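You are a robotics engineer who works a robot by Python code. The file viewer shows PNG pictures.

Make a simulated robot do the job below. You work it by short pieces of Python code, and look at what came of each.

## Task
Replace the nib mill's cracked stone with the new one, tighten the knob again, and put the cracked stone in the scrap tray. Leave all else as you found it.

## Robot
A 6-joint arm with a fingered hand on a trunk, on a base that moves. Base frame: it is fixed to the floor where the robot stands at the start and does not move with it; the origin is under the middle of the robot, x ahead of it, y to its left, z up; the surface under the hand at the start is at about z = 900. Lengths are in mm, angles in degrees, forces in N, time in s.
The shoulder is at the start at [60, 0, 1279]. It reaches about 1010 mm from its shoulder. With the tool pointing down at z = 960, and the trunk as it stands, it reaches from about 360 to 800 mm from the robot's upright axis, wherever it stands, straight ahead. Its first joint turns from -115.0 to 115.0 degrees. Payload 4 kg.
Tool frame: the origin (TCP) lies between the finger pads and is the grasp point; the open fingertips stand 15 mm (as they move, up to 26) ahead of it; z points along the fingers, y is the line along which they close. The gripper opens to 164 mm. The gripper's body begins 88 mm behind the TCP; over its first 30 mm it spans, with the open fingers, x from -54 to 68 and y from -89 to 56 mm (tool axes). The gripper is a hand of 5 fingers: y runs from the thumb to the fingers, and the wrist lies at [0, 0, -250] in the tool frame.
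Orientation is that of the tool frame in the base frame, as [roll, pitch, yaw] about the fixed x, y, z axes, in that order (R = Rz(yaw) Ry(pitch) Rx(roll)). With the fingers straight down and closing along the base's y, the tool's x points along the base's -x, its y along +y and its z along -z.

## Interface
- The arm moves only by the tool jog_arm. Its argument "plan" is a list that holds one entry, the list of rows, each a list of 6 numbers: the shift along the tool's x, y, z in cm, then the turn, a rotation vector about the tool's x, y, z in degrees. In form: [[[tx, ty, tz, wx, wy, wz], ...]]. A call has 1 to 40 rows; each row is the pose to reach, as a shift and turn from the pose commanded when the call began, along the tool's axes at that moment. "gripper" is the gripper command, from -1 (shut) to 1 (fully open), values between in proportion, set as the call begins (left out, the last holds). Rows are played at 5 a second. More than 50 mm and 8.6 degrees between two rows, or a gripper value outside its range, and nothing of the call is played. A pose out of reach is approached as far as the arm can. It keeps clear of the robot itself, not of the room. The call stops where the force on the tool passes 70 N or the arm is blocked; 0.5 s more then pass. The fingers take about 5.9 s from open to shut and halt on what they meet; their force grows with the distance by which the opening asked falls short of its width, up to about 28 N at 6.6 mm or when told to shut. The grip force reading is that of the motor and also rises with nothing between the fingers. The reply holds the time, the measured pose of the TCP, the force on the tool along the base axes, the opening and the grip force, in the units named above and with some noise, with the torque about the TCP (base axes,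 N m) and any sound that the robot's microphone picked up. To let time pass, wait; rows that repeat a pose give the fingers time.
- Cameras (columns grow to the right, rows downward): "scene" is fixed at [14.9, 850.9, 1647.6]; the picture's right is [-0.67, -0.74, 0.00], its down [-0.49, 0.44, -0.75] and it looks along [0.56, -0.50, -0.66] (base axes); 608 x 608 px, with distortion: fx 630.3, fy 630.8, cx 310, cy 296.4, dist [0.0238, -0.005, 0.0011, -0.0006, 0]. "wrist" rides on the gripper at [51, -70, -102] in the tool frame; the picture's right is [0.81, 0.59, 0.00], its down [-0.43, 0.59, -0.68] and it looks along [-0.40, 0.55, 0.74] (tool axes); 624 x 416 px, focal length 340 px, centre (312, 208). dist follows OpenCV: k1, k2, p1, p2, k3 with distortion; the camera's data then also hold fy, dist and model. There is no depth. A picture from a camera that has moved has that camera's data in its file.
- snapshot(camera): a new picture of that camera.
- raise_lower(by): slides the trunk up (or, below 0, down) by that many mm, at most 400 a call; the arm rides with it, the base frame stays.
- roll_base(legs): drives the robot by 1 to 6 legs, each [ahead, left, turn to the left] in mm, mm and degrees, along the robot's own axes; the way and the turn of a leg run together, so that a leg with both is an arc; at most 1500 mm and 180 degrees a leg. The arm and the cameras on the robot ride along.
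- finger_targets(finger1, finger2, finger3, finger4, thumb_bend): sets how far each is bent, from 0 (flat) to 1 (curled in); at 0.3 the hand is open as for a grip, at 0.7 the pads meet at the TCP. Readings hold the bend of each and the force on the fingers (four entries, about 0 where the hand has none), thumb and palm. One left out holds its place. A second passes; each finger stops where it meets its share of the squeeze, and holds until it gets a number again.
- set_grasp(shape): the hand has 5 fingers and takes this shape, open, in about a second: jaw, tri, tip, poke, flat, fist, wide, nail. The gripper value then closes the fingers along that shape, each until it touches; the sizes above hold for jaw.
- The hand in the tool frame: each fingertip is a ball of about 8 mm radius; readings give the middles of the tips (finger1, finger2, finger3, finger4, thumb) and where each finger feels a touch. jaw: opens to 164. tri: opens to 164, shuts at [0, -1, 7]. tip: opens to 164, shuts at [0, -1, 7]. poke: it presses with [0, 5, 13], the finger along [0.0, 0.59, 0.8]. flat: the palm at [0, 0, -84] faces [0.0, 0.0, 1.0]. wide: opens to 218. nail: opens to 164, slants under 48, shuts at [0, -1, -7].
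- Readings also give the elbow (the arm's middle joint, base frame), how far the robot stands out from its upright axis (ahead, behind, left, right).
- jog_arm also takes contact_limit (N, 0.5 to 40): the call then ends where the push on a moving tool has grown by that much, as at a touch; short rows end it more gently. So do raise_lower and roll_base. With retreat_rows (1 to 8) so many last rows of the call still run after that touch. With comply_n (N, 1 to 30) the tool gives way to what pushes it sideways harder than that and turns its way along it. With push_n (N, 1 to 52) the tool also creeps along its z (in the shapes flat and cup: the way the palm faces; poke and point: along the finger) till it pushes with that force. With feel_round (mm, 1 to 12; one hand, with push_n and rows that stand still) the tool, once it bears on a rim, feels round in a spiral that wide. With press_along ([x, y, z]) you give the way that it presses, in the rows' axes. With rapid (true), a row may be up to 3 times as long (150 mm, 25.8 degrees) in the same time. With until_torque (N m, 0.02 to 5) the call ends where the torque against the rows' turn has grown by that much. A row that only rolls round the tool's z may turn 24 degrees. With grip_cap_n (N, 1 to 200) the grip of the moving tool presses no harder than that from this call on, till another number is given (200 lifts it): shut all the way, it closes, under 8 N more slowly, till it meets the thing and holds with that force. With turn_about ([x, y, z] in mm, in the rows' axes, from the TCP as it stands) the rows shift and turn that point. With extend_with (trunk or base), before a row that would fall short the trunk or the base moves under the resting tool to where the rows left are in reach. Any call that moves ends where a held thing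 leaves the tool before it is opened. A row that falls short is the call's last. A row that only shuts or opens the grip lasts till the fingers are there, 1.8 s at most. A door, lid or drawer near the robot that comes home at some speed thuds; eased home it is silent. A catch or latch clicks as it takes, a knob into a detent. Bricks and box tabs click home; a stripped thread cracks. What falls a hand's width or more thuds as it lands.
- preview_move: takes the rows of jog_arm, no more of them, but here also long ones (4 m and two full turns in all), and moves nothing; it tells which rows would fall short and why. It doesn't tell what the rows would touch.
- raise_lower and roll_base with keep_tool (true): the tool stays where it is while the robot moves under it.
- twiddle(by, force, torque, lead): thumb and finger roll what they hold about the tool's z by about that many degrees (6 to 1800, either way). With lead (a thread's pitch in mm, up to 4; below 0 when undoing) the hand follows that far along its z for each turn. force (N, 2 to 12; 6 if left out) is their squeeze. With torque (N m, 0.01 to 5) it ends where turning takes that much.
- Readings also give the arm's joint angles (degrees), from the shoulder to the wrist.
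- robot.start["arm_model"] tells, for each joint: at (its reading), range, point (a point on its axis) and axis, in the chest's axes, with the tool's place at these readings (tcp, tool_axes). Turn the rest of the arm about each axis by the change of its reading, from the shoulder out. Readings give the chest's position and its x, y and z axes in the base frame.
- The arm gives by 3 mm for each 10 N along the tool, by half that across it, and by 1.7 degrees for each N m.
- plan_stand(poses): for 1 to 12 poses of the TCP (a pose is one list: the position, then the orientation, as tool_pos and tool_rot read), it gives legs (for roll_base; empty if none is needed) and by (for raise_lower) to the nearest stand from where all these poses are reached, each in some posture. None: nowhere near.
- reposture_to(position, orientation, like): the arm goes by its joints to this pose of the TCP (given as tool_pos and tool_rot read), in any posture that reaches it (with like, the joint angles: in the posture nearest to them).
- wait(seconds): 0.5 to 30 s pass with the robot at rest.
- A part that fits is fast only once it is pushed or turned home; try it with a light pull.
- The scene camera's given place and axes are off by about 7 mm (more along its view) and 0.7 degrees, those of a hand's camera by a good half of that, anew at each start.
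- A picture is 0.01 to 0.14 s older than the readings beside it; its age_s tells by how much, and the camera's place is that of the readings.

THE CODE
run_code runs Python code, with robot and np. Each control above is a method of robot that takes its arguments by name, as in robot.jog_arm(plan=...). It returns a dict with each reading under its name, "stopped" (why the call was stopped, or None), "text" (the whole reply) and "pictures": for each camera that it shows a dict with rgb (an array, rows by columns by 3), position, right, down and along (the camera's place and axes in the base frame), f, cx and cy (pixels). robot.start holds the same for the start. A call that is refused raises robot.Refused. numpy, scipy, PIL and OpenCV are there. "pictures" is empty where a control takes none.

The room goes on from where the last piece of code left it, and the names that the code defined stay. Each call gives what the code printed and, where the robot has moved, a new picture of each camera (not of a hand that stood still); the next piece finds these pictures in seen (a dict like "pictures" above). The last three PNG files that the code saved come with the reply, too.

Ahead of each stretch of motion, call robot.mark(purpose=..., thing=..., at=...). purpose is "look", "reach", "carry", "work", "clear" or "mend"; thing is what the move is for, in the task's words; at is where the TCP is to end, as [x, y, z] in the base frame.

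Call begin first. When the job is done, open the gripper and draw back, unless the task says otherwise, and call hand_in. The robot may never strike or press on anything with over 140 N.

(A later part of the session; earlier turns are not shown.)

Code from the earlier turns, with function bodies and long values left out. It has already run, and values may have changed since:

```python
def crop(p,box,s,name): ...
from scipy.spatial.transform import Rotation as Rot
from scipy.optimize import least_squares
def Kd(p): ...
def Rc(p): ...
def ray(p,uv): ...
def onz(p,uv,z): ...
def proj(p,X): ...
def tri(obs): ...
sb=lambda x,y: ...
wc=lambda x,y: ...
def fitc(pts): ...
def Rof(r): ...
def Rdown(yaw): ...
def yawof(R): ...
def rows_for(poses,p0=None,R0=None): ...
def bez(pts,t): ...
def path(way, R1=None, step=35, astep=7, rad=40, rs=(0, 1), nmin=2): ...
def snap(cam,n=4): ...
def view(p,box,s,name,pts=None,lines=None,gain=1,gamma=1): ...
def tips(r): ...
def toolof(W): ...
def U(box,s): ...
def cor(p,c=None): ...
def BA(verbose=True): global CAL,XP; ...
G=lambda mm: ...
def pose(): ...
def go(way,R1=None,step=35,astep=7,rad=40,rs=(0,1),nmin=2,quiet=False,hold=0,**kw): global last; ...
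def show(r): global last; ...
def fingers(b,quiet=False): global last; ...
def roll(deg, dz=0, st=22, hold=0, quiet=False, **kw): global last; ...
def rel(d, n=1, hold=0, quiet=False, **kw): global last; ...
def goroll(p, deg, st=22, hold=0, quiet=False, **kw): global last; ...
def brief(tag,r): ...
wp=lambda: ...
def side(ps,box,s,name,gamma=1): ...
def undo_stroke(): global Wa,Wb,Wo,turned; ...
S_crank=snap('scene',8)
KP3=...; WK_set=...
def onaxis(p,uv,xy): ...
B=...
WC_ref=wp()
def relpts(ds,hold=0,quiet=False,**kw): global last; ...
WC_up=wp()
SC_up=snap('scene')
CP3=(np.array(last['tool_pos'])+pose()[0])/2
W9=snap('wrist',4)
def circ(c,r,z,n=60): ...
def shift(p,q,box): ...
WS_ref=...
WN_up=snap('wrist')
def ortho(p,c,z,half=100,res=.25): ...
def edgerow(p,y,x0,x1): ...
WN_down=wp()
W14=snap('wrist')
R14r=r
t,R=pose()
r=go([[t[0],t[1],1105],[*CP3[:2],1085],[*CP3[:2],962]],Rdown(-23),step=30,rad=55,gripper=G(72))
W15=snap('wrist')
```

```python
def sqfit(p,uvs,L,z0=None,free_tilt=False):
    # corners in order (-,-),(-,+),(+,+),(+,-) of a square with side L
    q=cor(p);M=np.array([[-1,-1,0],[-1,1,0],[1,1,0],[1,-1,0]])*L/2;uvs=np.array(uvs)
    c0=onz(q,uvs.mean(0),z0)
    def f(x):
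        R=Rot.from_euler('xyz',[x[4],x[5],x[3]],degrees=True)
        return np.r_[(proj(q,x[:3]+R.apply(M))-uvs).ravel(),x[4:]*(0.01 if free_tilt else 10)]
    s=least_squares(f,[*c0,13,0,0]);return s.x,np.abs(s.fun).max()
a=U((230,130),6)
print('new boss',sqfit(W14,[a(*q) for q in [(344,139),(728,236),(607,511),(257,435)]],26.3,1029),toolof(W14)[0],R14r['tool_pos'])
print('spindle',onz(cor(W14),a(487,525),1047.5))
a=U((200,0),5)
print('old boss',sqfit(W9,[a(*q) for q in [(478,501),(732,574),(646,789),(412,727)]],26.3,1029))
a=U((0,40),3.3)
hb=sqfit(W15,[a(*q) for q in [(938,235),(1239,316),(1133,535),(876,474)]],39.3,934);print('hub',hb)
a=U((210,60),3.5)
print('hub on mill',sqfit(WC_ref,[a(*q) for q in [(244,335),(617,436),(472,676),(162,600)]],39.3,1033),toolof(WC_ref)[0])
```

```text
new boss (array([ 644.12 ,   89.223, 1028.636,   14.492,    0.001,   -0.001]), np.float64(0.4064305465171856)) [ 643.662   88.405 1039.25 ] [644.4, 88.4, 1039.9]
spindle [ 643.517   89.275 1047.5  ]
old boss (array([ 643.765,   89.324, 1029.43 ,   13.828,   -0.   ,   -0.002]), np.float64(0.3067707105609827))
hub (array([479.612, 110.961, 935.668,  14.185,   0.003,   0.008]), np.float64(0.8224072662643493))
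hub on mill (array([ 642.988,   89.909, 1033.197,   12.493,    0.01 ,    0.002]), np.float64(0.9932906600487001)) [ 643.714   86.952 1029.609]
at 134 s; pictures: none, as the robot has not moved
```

```python
t,R=pose()
r=go([[479.8,110.3,932]],Rdown(-22),step=12,grip_cap_n=26,gripper=G(66))
W16=wp()
if np.linalg.norm(r['contact_force'])<3:
    r=fingers([B(26.8-4),B(25.5-4),B(26.8-4),B(31.5-4),B(31.5-3)])
    WC2=wp()
    side([W16,WC2],(210,60,420,290),3.5,'a.png',.7)
```

```text
time: 135.3
tool_pos: [478.7, 111.6, 932.0]
tool_rot: [-179.8, -0.2, 158.1]
contact_force: [-0.3, 0.0, 0.0]
moment: [0.01, -0.01, -0.01]
opening: 65.5
grip_force: 0.0
shape: jaw
bend: [0.54, 0.54, 0.54, 0.54, 0.54]
finger forces: [0.0, 0.0, 0.1, 0.1, 0.1, 0.0]
fingertips: [[40.0, -13.4, 6.3], [24.1, 32.8, 6.4], [-24.2, 32.9, 6.4], [-38.7, -13.0, 5.8], [0.3, -40.0, 6.6]]
joint angles: [-14.9, 36.3, 0.0, 121.0, 0.0, 22.8, -53.2]
joints allow a turn about the tool's z of: [220.0, -120.0]
cam-based [478.3 111.9 930.9] -22.0 [-0.004 -0.    -1.   ]
time: 136.6
tool_pos: [478.4, 112.8, 930.1]
tool_rot: [-179.9, -0.2, 158.1]
contact_force: [0.9, 1.1, 1.4]
mean force: [0.25, -0.1, 0.28]
moment: [0.02, -0.02, -0.05]
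opening: 16.9
grip_force: 11.1
shape: fingers
bend: [0.61, 0.59, 0.6, 0.59, 0.6]
finger forces: [4.8, 5.5, 6.5, 2.9, 3.0, 0.0]
fingertips: [[25.1, -8.8, 8.7], [17.5, 21.9, 8.9], [-16.3, 21.0, 8.3], [-27.9, -10.4, 7.0], [-0.7, -28.6, 6.7]]
touch: [[20.3, -6.2, 8.1], [13.7, 16.5, 8.6], [-12.8, 18.3, 8.3], [-23.9, -5.4, 7.1], [1.2, -23.9, 6.5]]
joint angles: [-14.9, 36.3, 0.0, 121.0, 0.1, 22.8, -53.3]
cam-based [478.3 112.1 931.4] -22.0 [-0.004  0.    -1.   ]
at 137 s; pictures: scene, wrist, a.png
```

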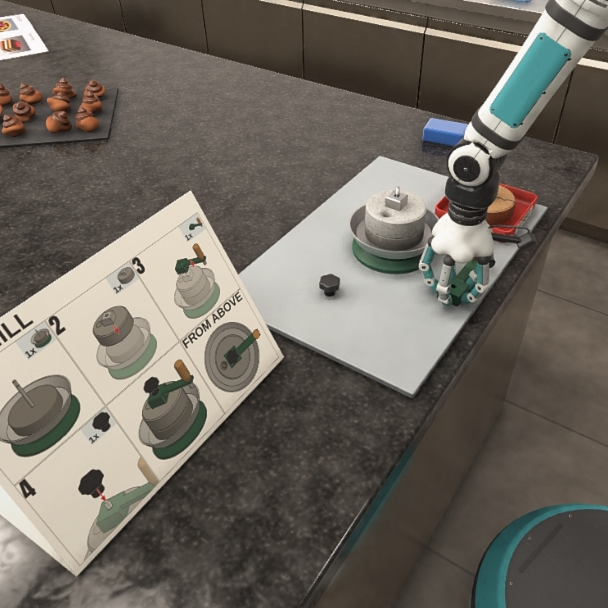

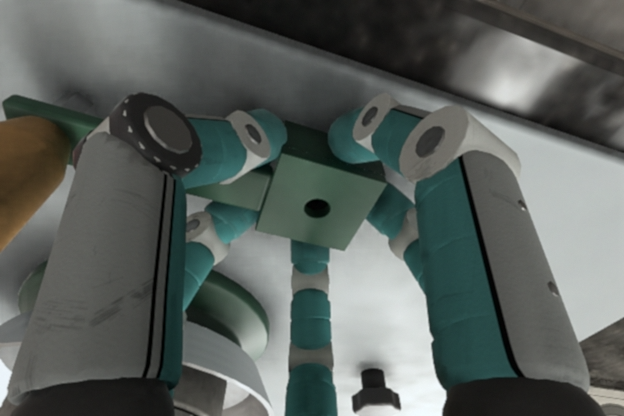

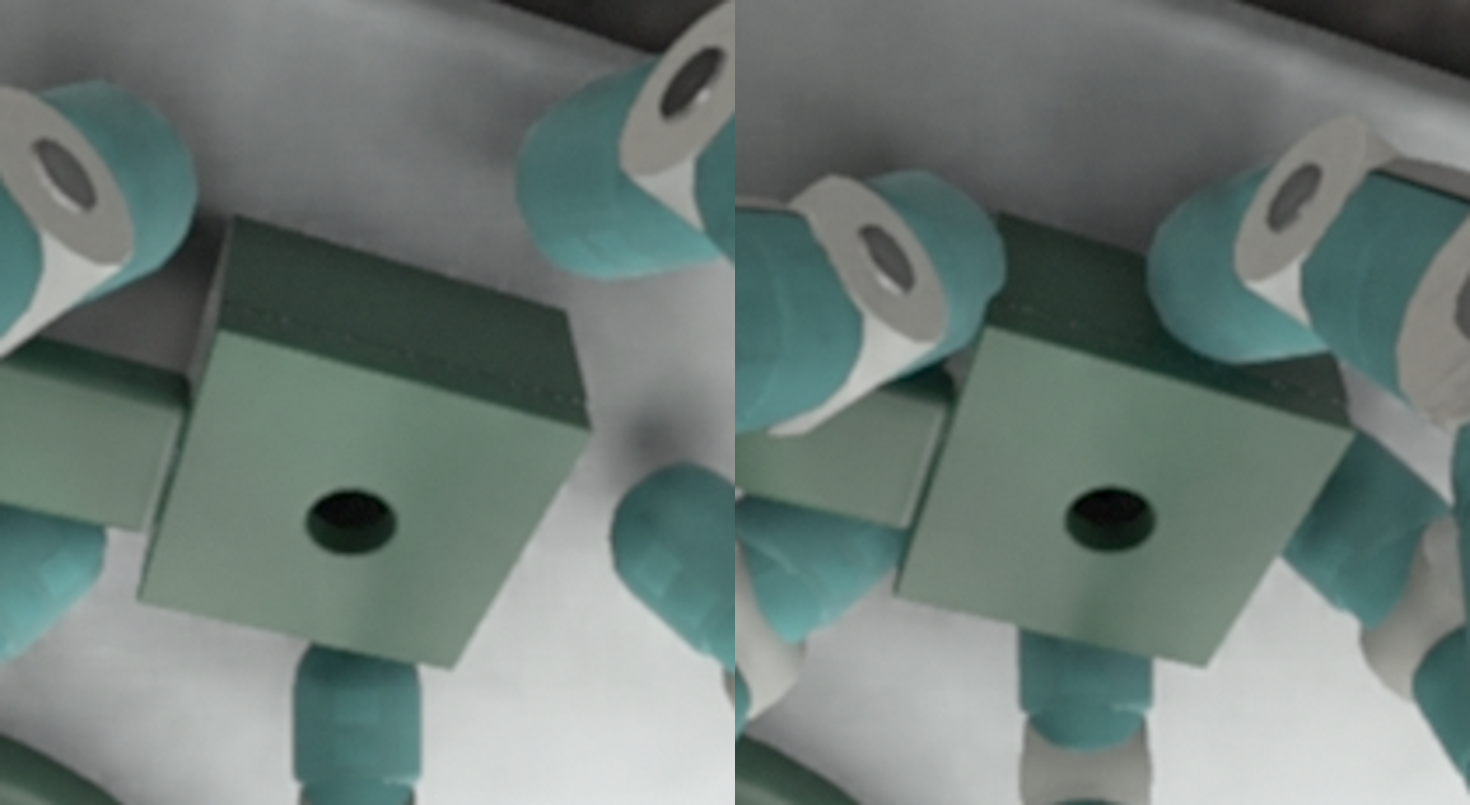

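```python
r=robot.finger_targets(finger4=B(24.5),thumb_bend=B(25));show(r)
if min(r['finger forces'][:5])>3.5:
    robot.mark(purpose='carry',thing='crank',at=[643.8,87,1031])
    t,R=pose()
    r=go([[t[0],t[1],1100],[644,87.3,1105],[644,87.3,1076]],Rdown(-22),step=28,rad=55)
    WC3=snap('wrist');SC3=snap('scene',6)
    side([WC_up,WC3],(210,60,420,290),3.5,'a.png',.7)
    side([WC2,WC3],(0,60,420,290),1.8,'b.png',.7)
```

```text
time: 137.9
tool_pos: [478.7, 111.6, 930.5]
tool_rot: [180.0, -0.2, 158.0]
contact_force: [0.9, 1.2, -0.4]
mean force: [0.38, -0.35, 1.4]
moment: [0.06, 0.06, -0.01]
opening: 16.7
grip_force: 10.1
shape: fingers
bend: [0.61, 0.6, 0.61, 0.6, 0.58]
finger forces: [4.4, 4.0, 4.3, 4.5, 2.5, 0.1]
fingertips: [[24.3, -11.1, 7.7], [16.8, 21.1, 9.2], [-16.5, 19.5, 7.5], [-26.8, -10.6, 6.9], [-0.4, -30.1, 4.7]]
touch: [[19.8, -6.6, 7.8], [14.3, 16.3, 8.4], [-13.4, 16.1, 7.7], [-22.7, -8.5, 7.2], [2.3, -26.1, 4.7]]
joint angles: [-14.8, 36.4, 0.0, 121.0, 0.4, 22.8, -53.6]
cam-based [477.9 111.9 930.2] -22.0 [-0.006 -0.001 -1.   ]
at 138 s; pictures: scene, wrist
```

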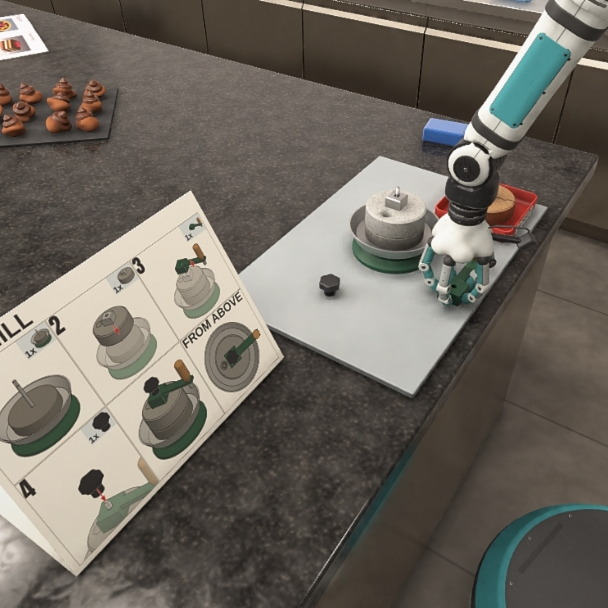

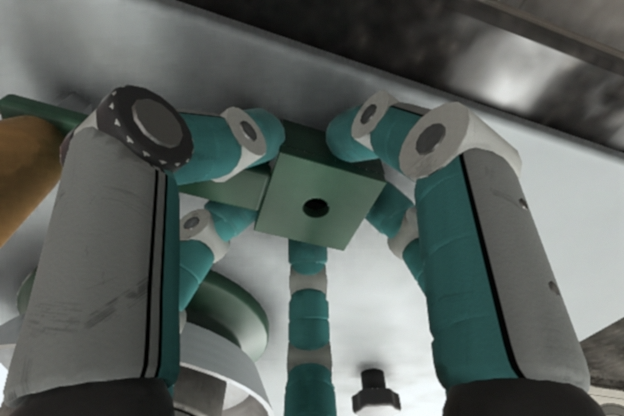

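```python
r=robot.jog_arm(plan=[[[0]*6]],gripper=G(20),grip_cap_n=12);show(r)
WC2b=wp()
side([WC2,WC2b],(0,60,420,290),1.8,'b.png',.7)
```

```text
time: 138.4
tool_pos: [478.7, 111.1, 930.0]
tool_rot: [-179.9, -0.3, 158.0]
contact_force: [-0.2, 0.4, 0.5]
mean force: [-0.3, 0.16, 0.12]
moment: [0.09, 0.01, 0.0]
opening: 41.3
grip_force: 11.5
shape: jaw
bend: [0.61, 0.6, 0.61, 0.6, 0.58]
finger forces: [11.4, 12.8, 11.0, 10.3, 6.5, 0.1]
fingertips: [[23.9, -9.4, 7.2], [16.8, 21.1, 9.2], [-16.7, 18.6, 7.5], [-26.0, -10.9, 6.7], [-0.2, -30.5, 4.8]]
touch: [[19.7, -7.0, 7.1], [13.8, 16.6, 8.7], [-13.1, 16.0, 7.9], [-22.4, -8.2, 5.3], [2.1, -24.5, 5.0]]
joint angles: [-14.8, 36.4, 0.0, 120.9, 0.3, 22.8, -53.5]
joints allow a turn about the tool's z of: [220.0, -120.0]
cam-based [477.9 111.5 929.8] -22.0 [-0.007 -0.002 -1.   ]
at 138 s; pictures: scene, wrist, b.png
```

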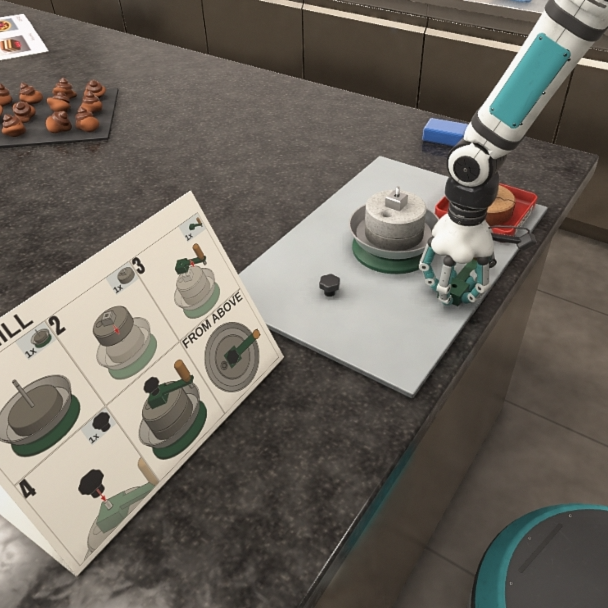

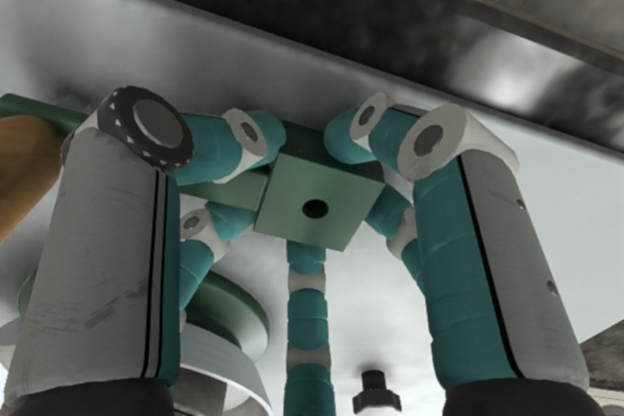

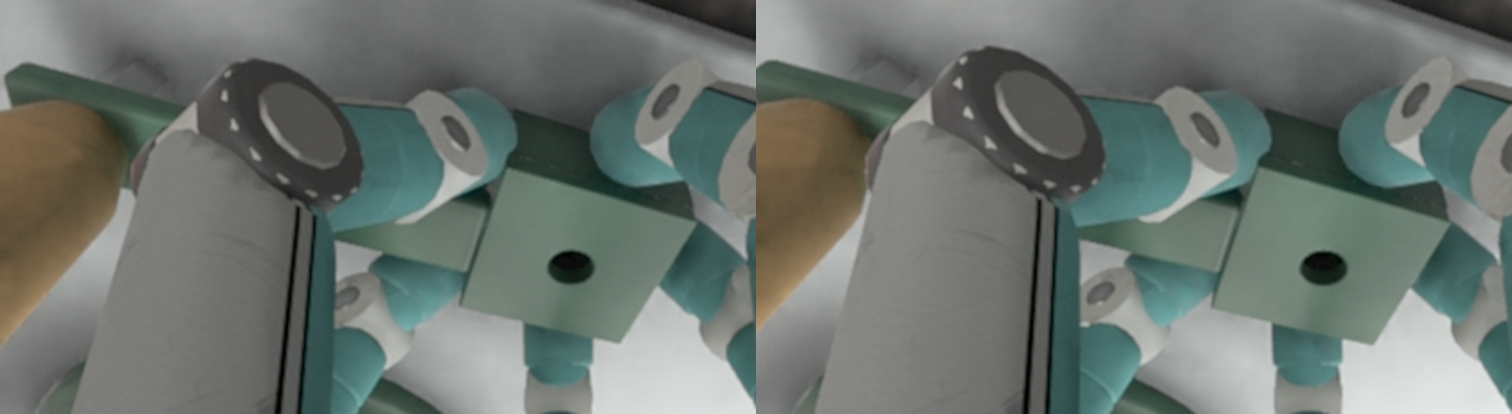

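```python
robot.mark(purpose='carry',thing='crank',at=[643.8,87,1031])
t,R=pose()
r=go([[t[0],t[1],1100],[644,87.6,1107],[644,87.6,1078]],Rdown(-22),step=28,rad=55)
WC3=snap('wrist');SC3=snap('scene',6)
side([WC_up,WC3],(210,60,420,290),3.5,'a.png',.7)
side([WC2b,WC3],(0,60,420,290),1.8,'b.png',.7)
side([SC_up,SC3],(355,130,445,240),8,'c.png',.8)
```

```text
time: 142.1
tool_pos: [642.8, 88.5, 1081.3]
tool_rot: [179.5, 0.2, 158.1]
contact_force: [0.4, -0.8, -2.4]
moment: [0.08, 0.02, 0.02]
opening: 41.3
grip_force: 12.1
shape: jaw
bend: [0.61, 0.6, 0.61, 0.6, 0.58]
finger forces: [13.3, 15.0, 12.4, 11.1, 8.5, 0.1]
fingertips: [[23.9, -9.4, 7.2], [16.9, 20.1, 9.3], [-16.7, 18.6, 7.5], [-26.0, -10.9, 6.7], [0.6, -28.7, 4.9]]
touch: [[19.9, -8.9, 7.0], [14.3, 16.4, 9.1], [-12.3, 15.3, 7.0], [-21.3, -7.1, 6.2], [1.8, -25.2, 5.0]]
joint angles: [-8.4, 35.8, 0.0, 90.9, 0.4, 52.7, -59.9]
joints allow a turn about the tool's z of: [230.0, -110.0]
cam-based [ 645.    88.  1079.4] -21.9 [ 0.007  0.005 -1.   ]
at 142 s; pictures: scene, wrist, a.png, b.png, c.png
```

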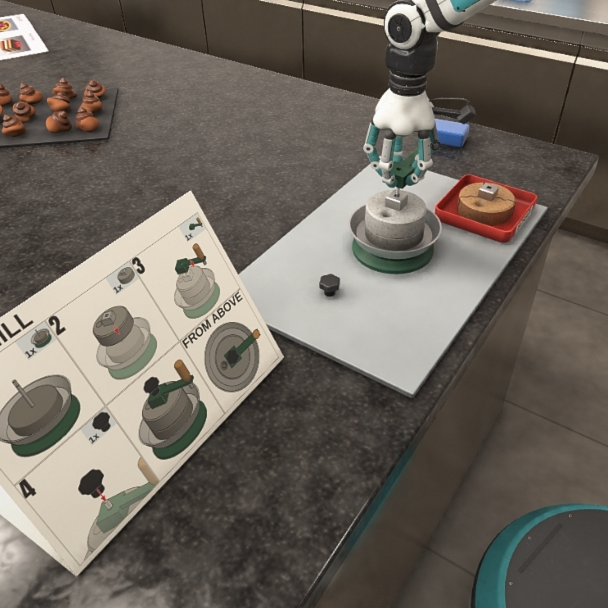

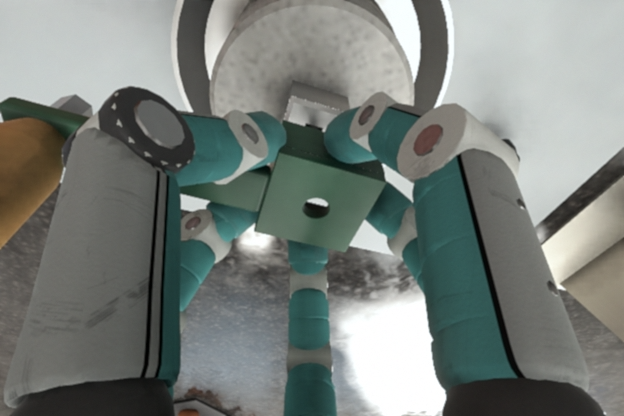

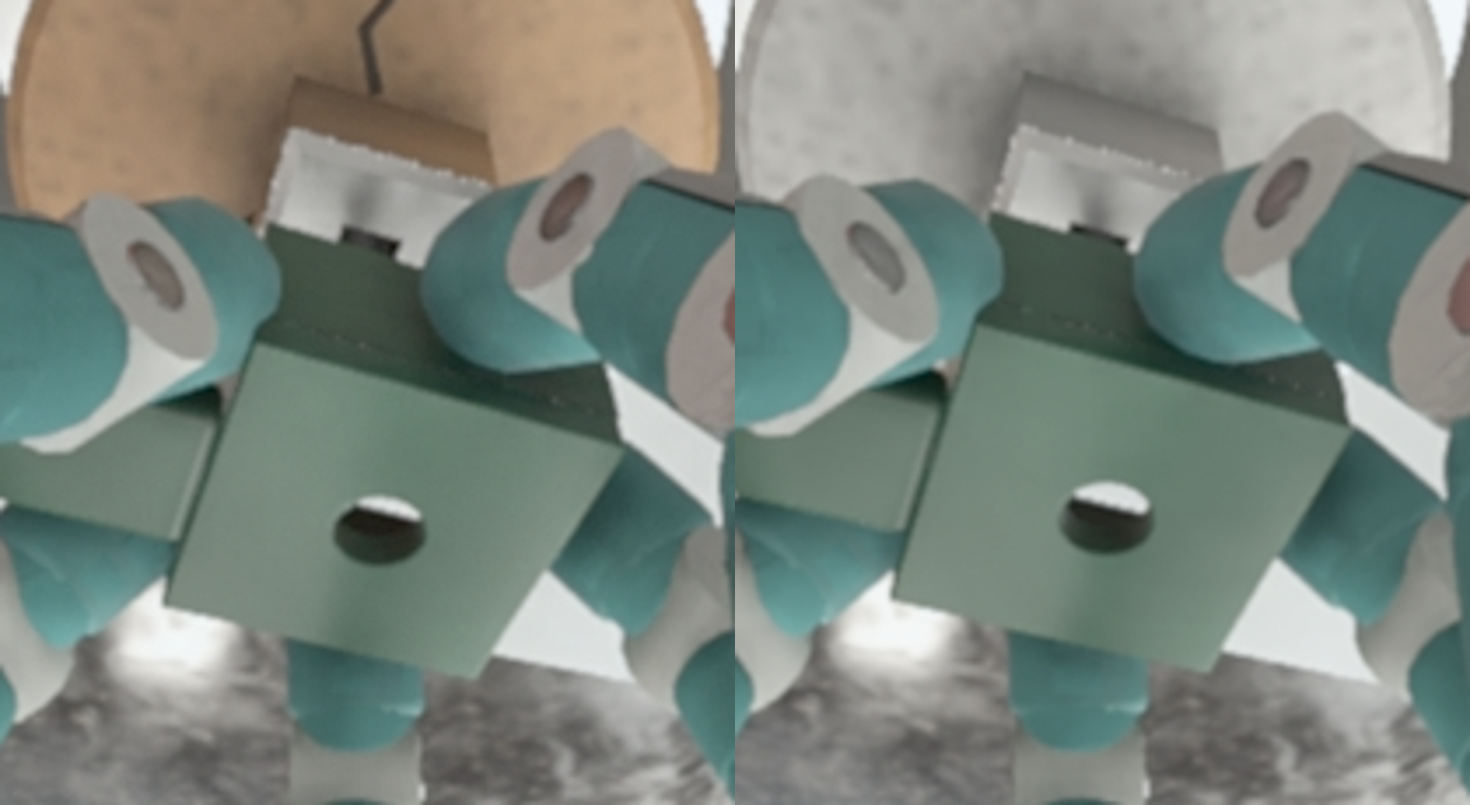

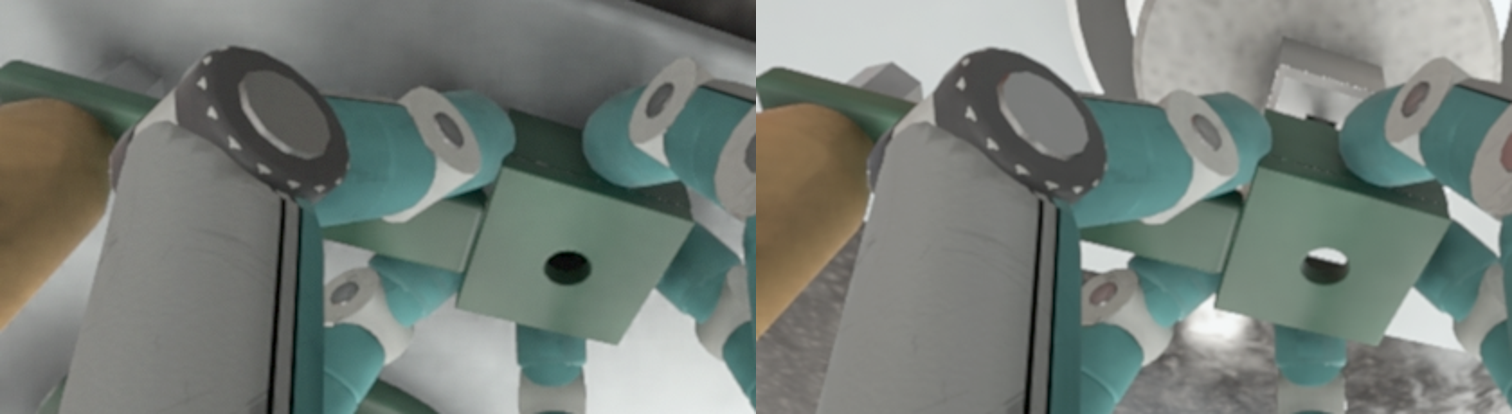

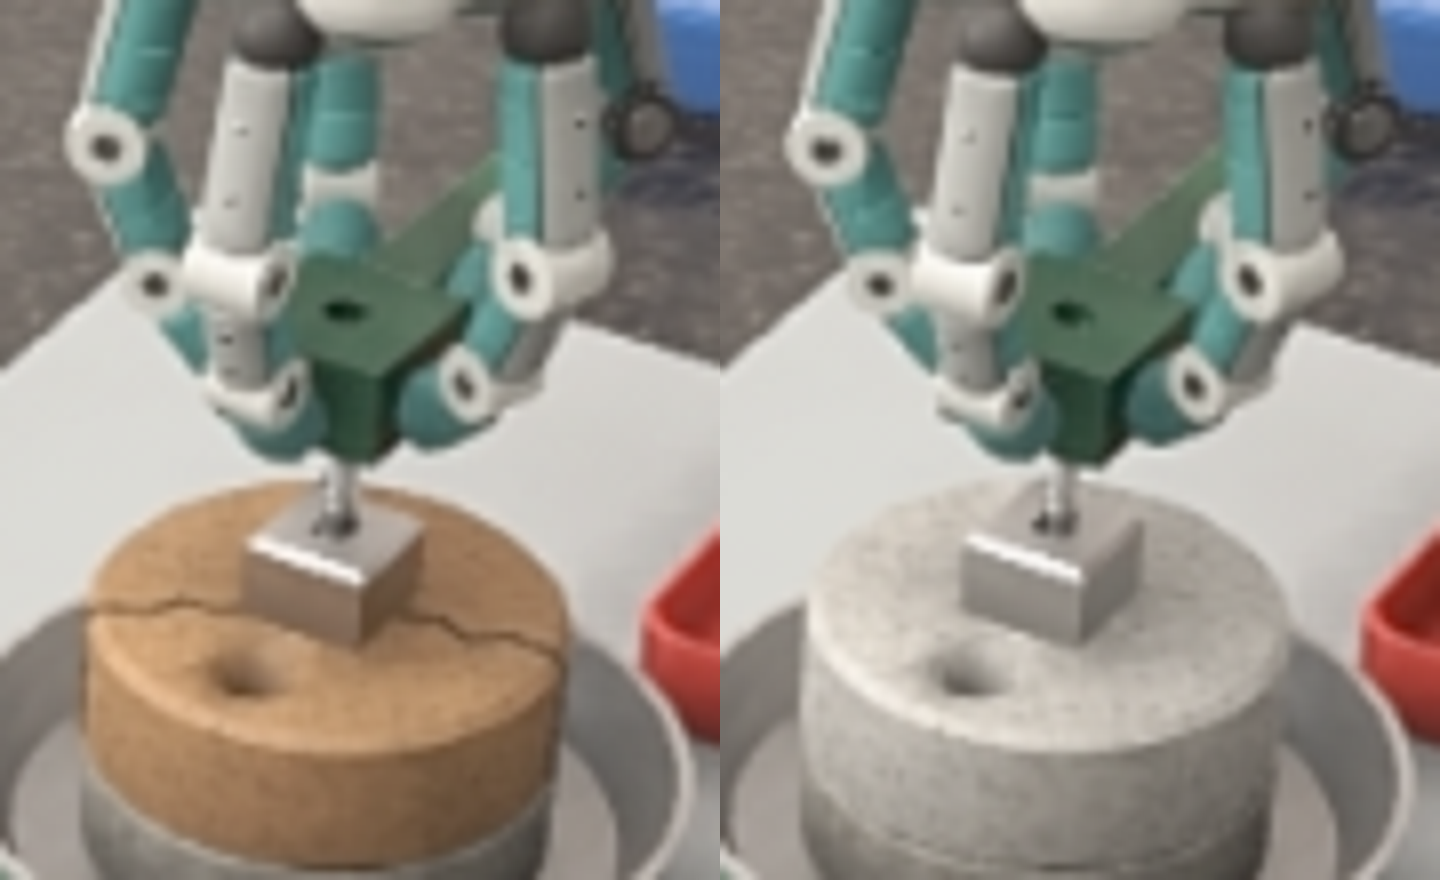

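```python
a=U((210,60),3.5)
def bosspose(p,p1,p2,h1,h2):
    w=cor(p);A=onz(w,p1,1009.3);Bq=onz(w,p2,1009.3);d=Bq-A;L=np.linalg.norm(d);d/=L;n=np.array([d[1],-d[0],0])
    H1=onz(w,h1,1028.8);H2=onz(w,h2,1028.8)
    return (A+Bq)/2+n*14.9,L,np.degrees(np.arctan2(n[1],n[0])),(H1+H2)/2+n*4.3
print('now hub',sqfit(WC3,[a(x-735,y) for x,y in [(977,324),(1351,428),(1212,672),(893,597)]],39.3,1083,True))
print('now hub',sqfit(WC3,[a(x-735,y) for x,y in [(977,324),(1351,428),(1212,672),(893,597)]],39.3,1083))
print('now boss',bosspose(WC3,*[a(x-735,y) for x,y in [(1026,70),(1217,129),(1075,223),(1128,239)]]))
print('then hub',sqfit(WC_up,[a(x,y) for x,y in [(254,341),(624,449),(475,679),(163,604)]],39.3,1083))
print('then boss',bosspose(WC_up,*[a(x,y) for x,y in [(297,73),(487,133),(346,225),(401,241)]]))
```

```text
now hub (array([ 643.269,   90.26 , 1083.275,   14.291,    1.607,   -1.027]), np.float64(0.5118533678985386))
now hub (array([ 642.707,   89.936, 1083.987,   13.9  ,    0.014,   -0.01 ]), np.float64(1.2993656191137006))
now boss (array([ 643.777,   88.5  , 1009.3  ]), np.float64(29.38705101908645), np.float64(14.447847838239205), array([ 643.984,   88.647, 1028.8  ]))
then hub (array([ 644.591,   90.79 , 1086.255,   11.369,    0.01 ,    0.012]), np.float64(0.9869962181234655))
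then boss (array([ 644.317,   89.108, 1009.3  ]), np.float64(29.905388880660205), np.float64(12.852936581359359), array([ 644.71 ,   89.481, 1028.8  ]))
at 142 s; pictures: none, as the robot has not moved
```

```python
t,R=pose()
Rt=Rot.from_rotvec([-.002,.005,0])*Rdown(-21.8);print(Rt.as_matrix()[:,2])
P_=[(t+[.9,-1.1,-z],Rt) for z in (5,10,15,20,24,27,30,32,34,36,39,42,45,47,49,51,53)]
r=robot.jog_arm(plan=[[list(map(float,x)) for x in rows_for(P_,t,R)]],contact_limit=6);show(r)
WC4=snap('wrist');SC4=snap('scene',6)
side([WC_ref,WC4],(210,60,420,290),3.5,'a.png',.7)
```

```text
[-0.005 -0.002 -1.   ]
time: 145.7
tool_pos: [645.9, 86.7, 1029.7]
tool_rot: [-179.6, -0.2, 158.1]
contact_force: [-2.4, -1.4, 3.5]
moment: [0.1, 0.08, 0.02]
opening: 41.7
grip_force: 12.7
shape: jaw
bend: [0.61, 0.6, 0.62, 0.6, 0.58]
finger forces: [14.0, 15.4, 12.2, 10.8, 10.0, 0.0]
fingertips: [[23.9, -9.4, 7.2], [17.3, 21.4, 8.2], [-16.7, 18.6, 7.5], [-26.0, -10.9, 6.7], [0.6, -28.7, 4.9]]
touch: [[19.8, -8.2, 7.1], [14.3, 17.4, 8.0], [-11.6, 16.5, 7.1], [-21.6, -7.6, 6.0], [2.0, -25.3, 5.4]]
joint angles: [-8.5, 41.2, 0.0, 90.1, -0.3, 49.0, -59.5]
joints allow a turn about the tool's z of: [230.0, -110.0]
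cam-based [ 643.9   86.1 1031.1] -21.8 [-0.006 -0.006 -1.   ]
at 146 s; pictures: scene, wrist, a.png
```

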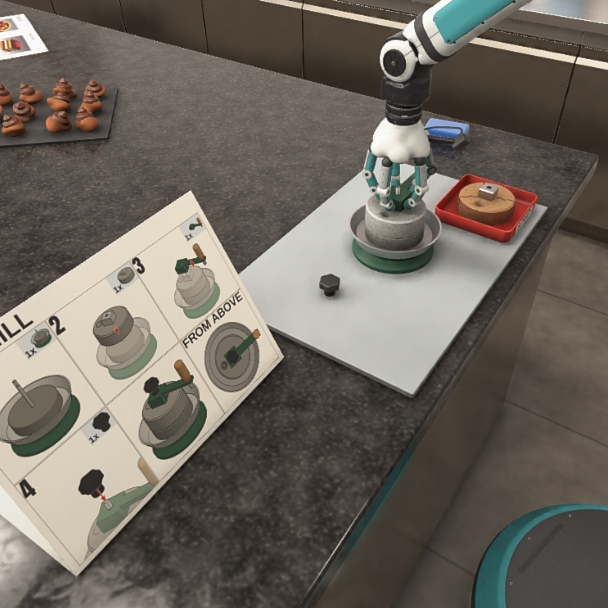

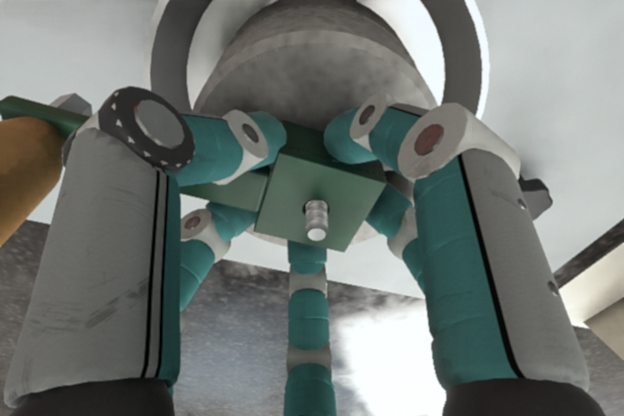

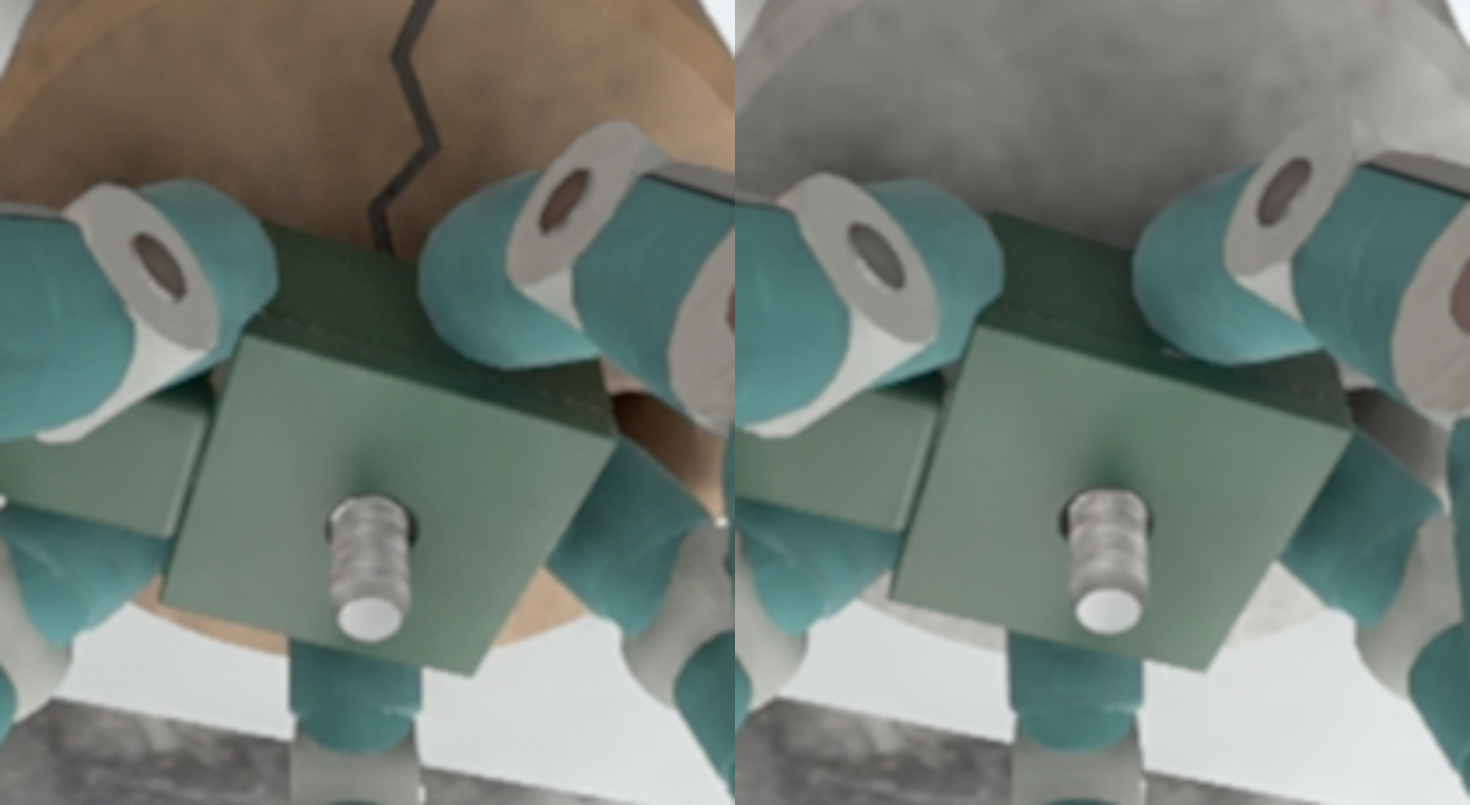

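```python
robot.mark(purpose='clear',thing='crank',at=[644,87,1100])
r=relpts([[-.5,.5,1]],hold=2,gripper=G(62),quiet=True);brief('open',r);print(r['opening'])
assert max(r['finger forces'])<1
robot.mark(purpose='reach',thing='knob',at=[*KP3])
t,R=pose()
r=go([[t[0],t[1],1110],[*KP3[:2],1095],[*KP3[:2],968]],Rdown(75),step=32,astep=7.5,rad=60,rs=(.12,.92))
W17=snap('wrist');S17=snap('scene',8)
side([S_crank,S17],(360,135,450,240),7,'a.png',.8)
view(W17,(240,90,390,260),6,'b.png',proj(cor(W17),[[*KP3[:2],940.5]]),gamma=.7)
```

```text
open None [ 645.1   87.5 1027.8] -21.9 F [-0.33, -0.85, 1.5] M [-0.02, -0.02, -0.01] ff [0.0, 0.0, 0.0, 0.2, 0.1, 0.0] []
58.2
time: 151.4
tool_pos: [629.9, 266.0, 970.0]
tool_rot: [179.9, 0.3, -105.0]
contact_force: [-0.3, -0.2, 0.0]
moment: [0.02, 0.01, 0.0]
opening: 62.5
grip_force: 0.1
shape: jaw
bend: [0.55, 0.55, 0.55, 0.55, 0.55]
finger forces: [0.0, 0.0, 0.0, 0.1, 0.0, 0.0]
fingertips: [[37.2, -13.0, 7.5], [23.5, 31.2, 6.4], [-22.4, 30.8, 6.5], [-37.3, -13.4, 7.4], [0.0, -38.7, 6.3]]
joint angles: [-24.8, 51.9, 0.0, 80.5, 0.3, 47.4, -140.3]
joints allow a turn about the tool's z of: [310.0, -30.0]
cam-based [630.9 265.1 970.2] 74.9 [ 0.001  0.002 -1.   ]
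at 151 s; pictures: scene, wrist, a.png, b.png
```

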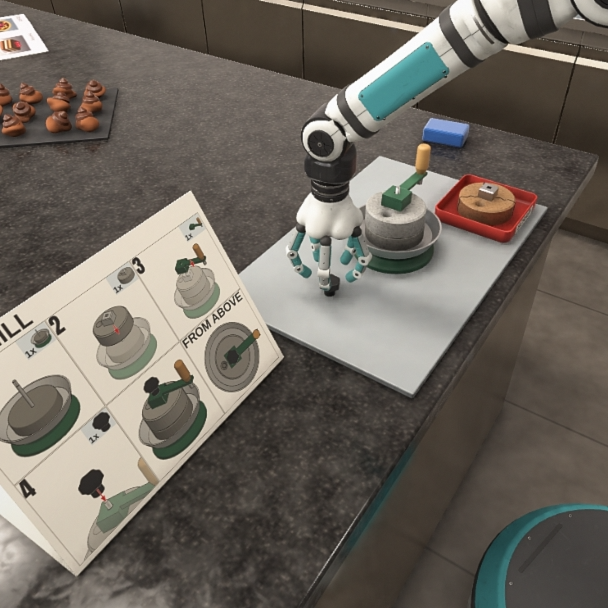

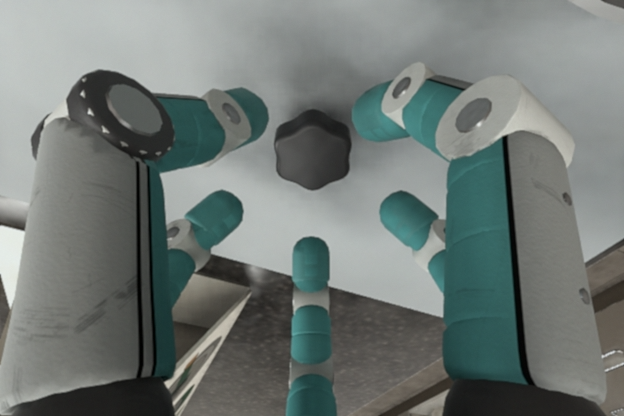

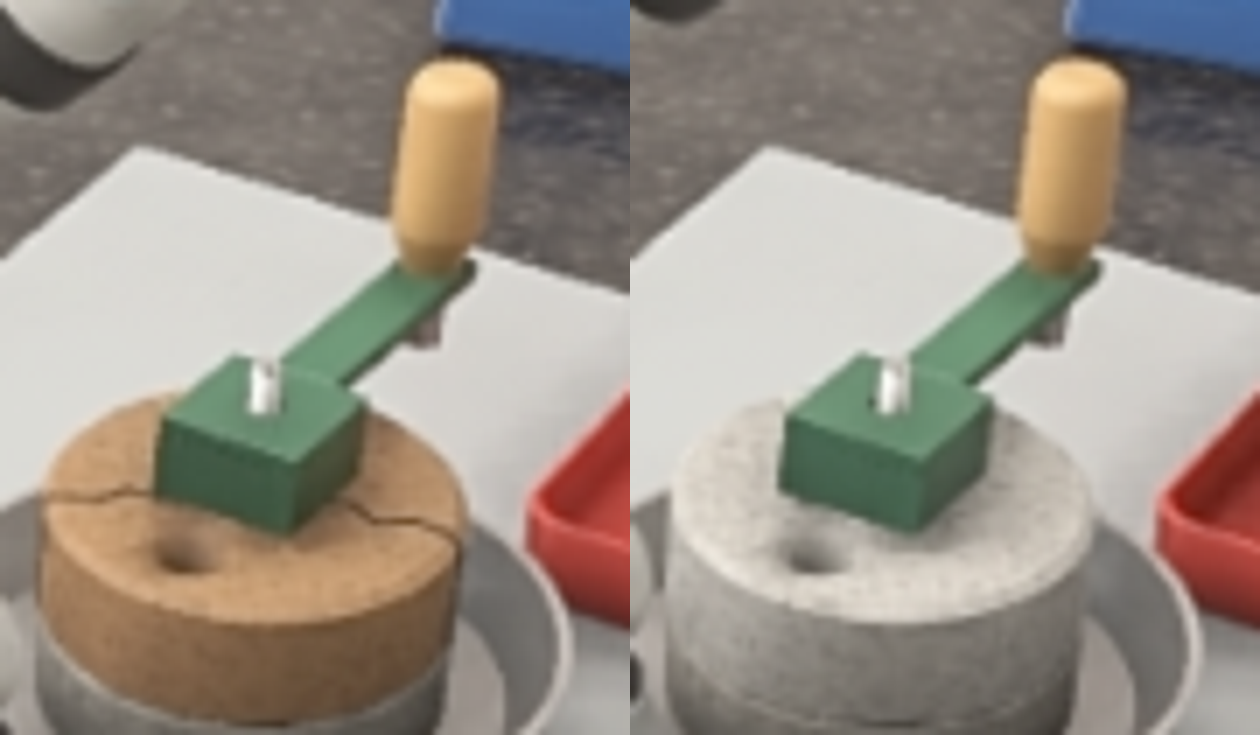

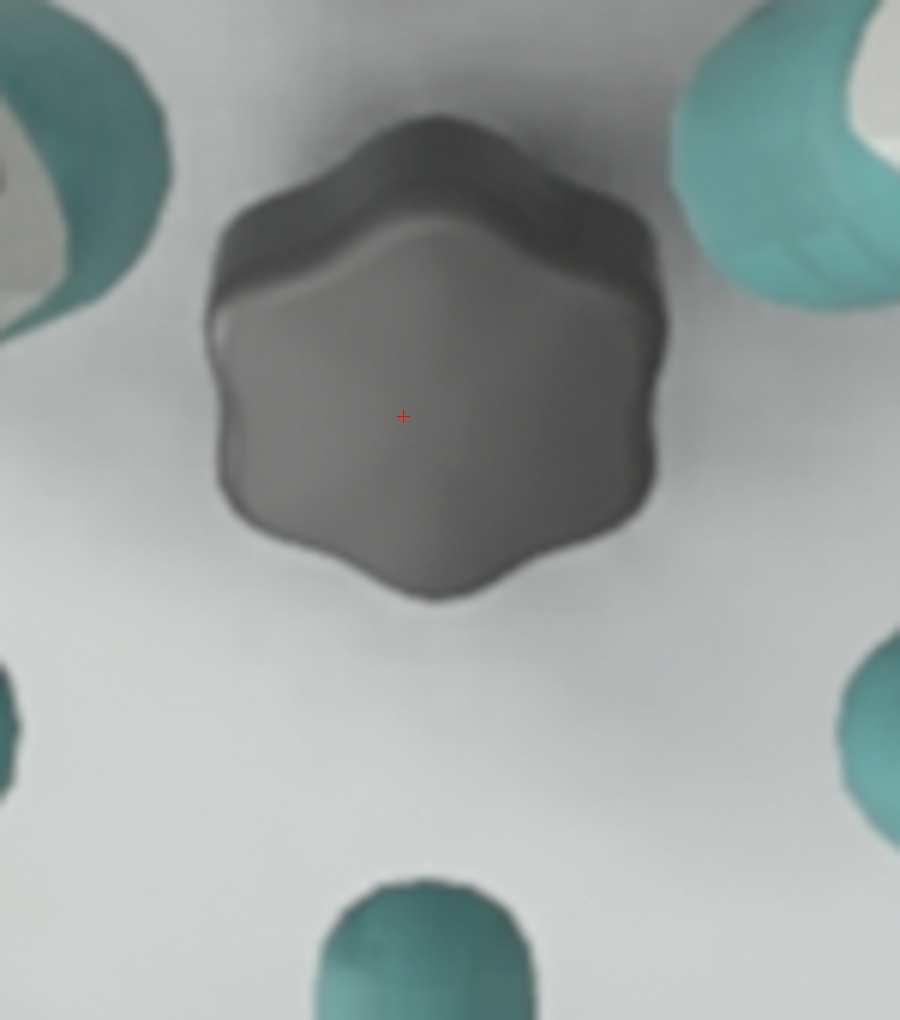

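```python
def intool(p,uv,zt):
    t,R=toolof(p);o,v=ray(cor(p),uv);o=R.inv().apply(o-t);v=R.inv().apply(v);return o+v*(zt-o[2])/v[2]
print('stone centre in tool',intool(WN_up,(307.7,268.2),-32.3))
a=U((240,90),6);X=onz(cor(W17),a(437,413),940.5);print(X)
r=go([[X[0],X[1],940.7]],Rdown(75),step=11,gripper=G(46))
W18=snap('wrist')
side([WK_set,W18],(240,100,390,260),5,'a.png',.7)
t,R=toolof(W18)
view(W18,(240,110,390,270),6,'b.png',proj(cor(W18),np.r_[[t],t+R.apply(np.array(r['fingertips']))]),[proj(cor(W18),circ(t,19,t[2]-2)),proj(cor(W18),circ(t,9.3,t[2]-29))],gamma=.7)
```

```text
stone centre in tool [  0.003  -0.12  -32.3  ]
[629.823 264.256 940.5  ]
time: 152.7
tool_pos: [630.3, 265.6, 940.4]
tool_rot: [180.0, 0.3, -105.0]
contact_force: [0.0, -0.6, 0.2]
moment: [-0.01, 0.01, -0.02]
opening: 46.5
grip_force: 0.0
shape: jaw
bend: [0.61, 0.6, 0.61, 0.61, 0.58]
finger forces: [0.0, 0.1, 0.0, 0.1, 0.1, 0.0]
fingertips: [[26.6, -9.0, 5.6], [16.7, 23.5, 5.9], [-16.1, 22.8, 5.1], [-26.1, -7.9, 5.7], [-0.6, -30.3, 5.4]]
joint angles: [-24.8, 54.9, 0.0, 79.9, 0.3, 44.8, -140.3]
joints allow a turn about the tool's z of: [310.0, -30.0]
cam-based [631.2 265.7 939.5] 74.8 [ 0.001  0.003 -1.   ]
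at 153 s; pictures: scene, wrist, a.png, b.png
```

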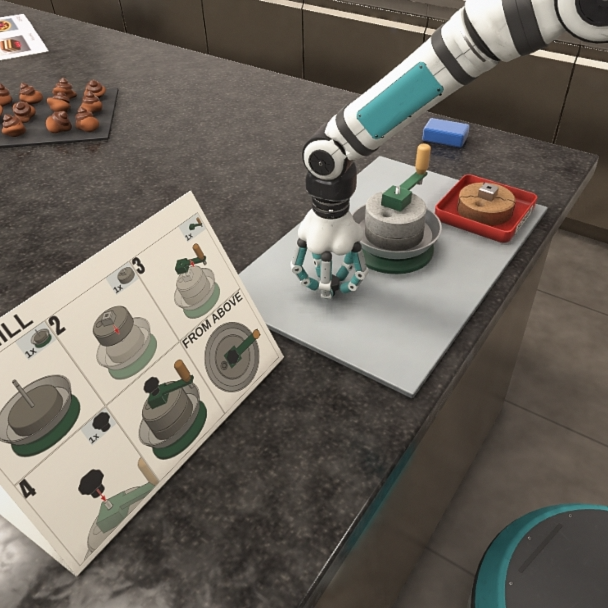

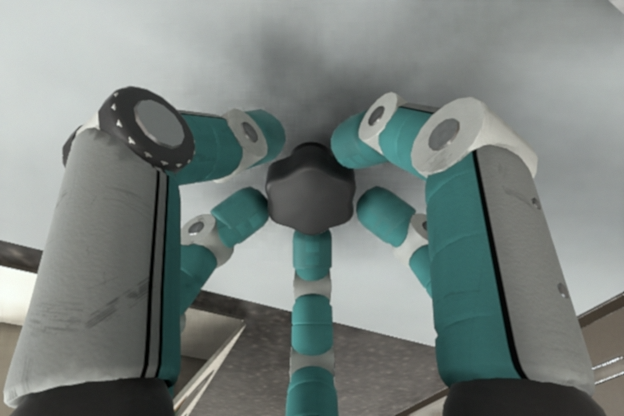

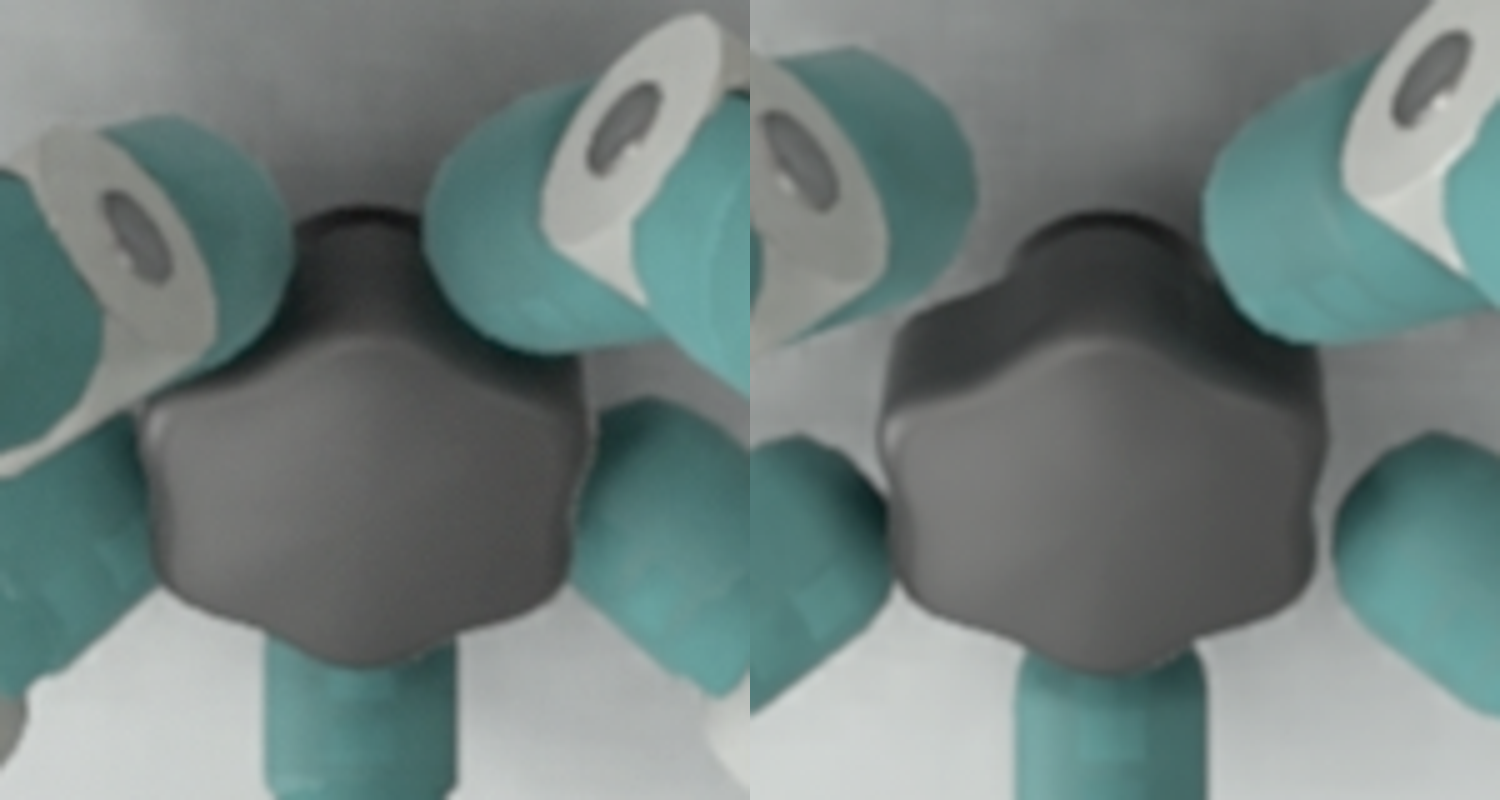

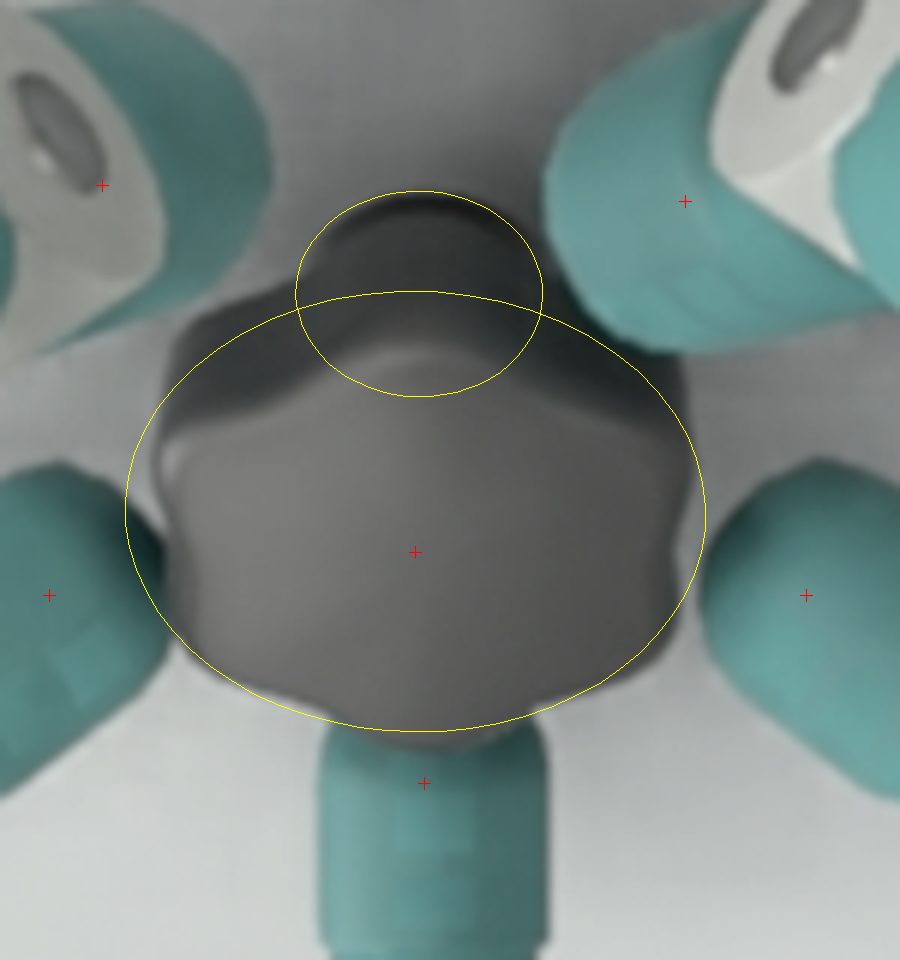

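```python
r=robot.jog_arm(plan=[[[0]*6]],gripper=G(22),grip_cap_n=7);show(r)
W19=snap('wrist')
side([W18,W19],(240,100,390,260),5,'a.png',.7)
```

```text
time: 154.0
tool_pos: [630.2, 265.4, 940.2]
tool_rot: [180.0, 0.3, -105.0]
contact_force: [-0.7, -0.8, -1.3]
mean force: [0.43, 0.0, 0.16]
moment: [0.02, 0.0, -0.04]
opening: 31.1
grip_force: 7.3
shape: jaw
bend: [0.63, 0.63, 0.62, 0.63, 0.62]
finger forces: [6.9, 5.9, 6.3, 6.3, 6.2, 0.0]
fingertips: [[21.7, -7.1, 7.0], [14.1, 19.1, 6.2], [-13.1, 18.8, 7.4], [-21.6, -6.3, 6.1], [-0.1, -23.3, 5.9]]
touch: [[15.6, -5.4, 6.9], [9.0, 14.3, 7.1], [-10.7, 13.6, 7.1], [-16.6, -5.4, 7.0], [0.2, -17.7, 6.9]]
joint angles: [-24.8, 54.9, 0.0, 80.0, 0.3, 44.8, -140.3]
joints allow a turn about the tool's z of: [310.0, -30.0]
cam-based [631.  265.6 939.3] 74.8 [ 0.     0.003 -1.   ]
at 154 s; pictures: scene, wrist, a.png
```

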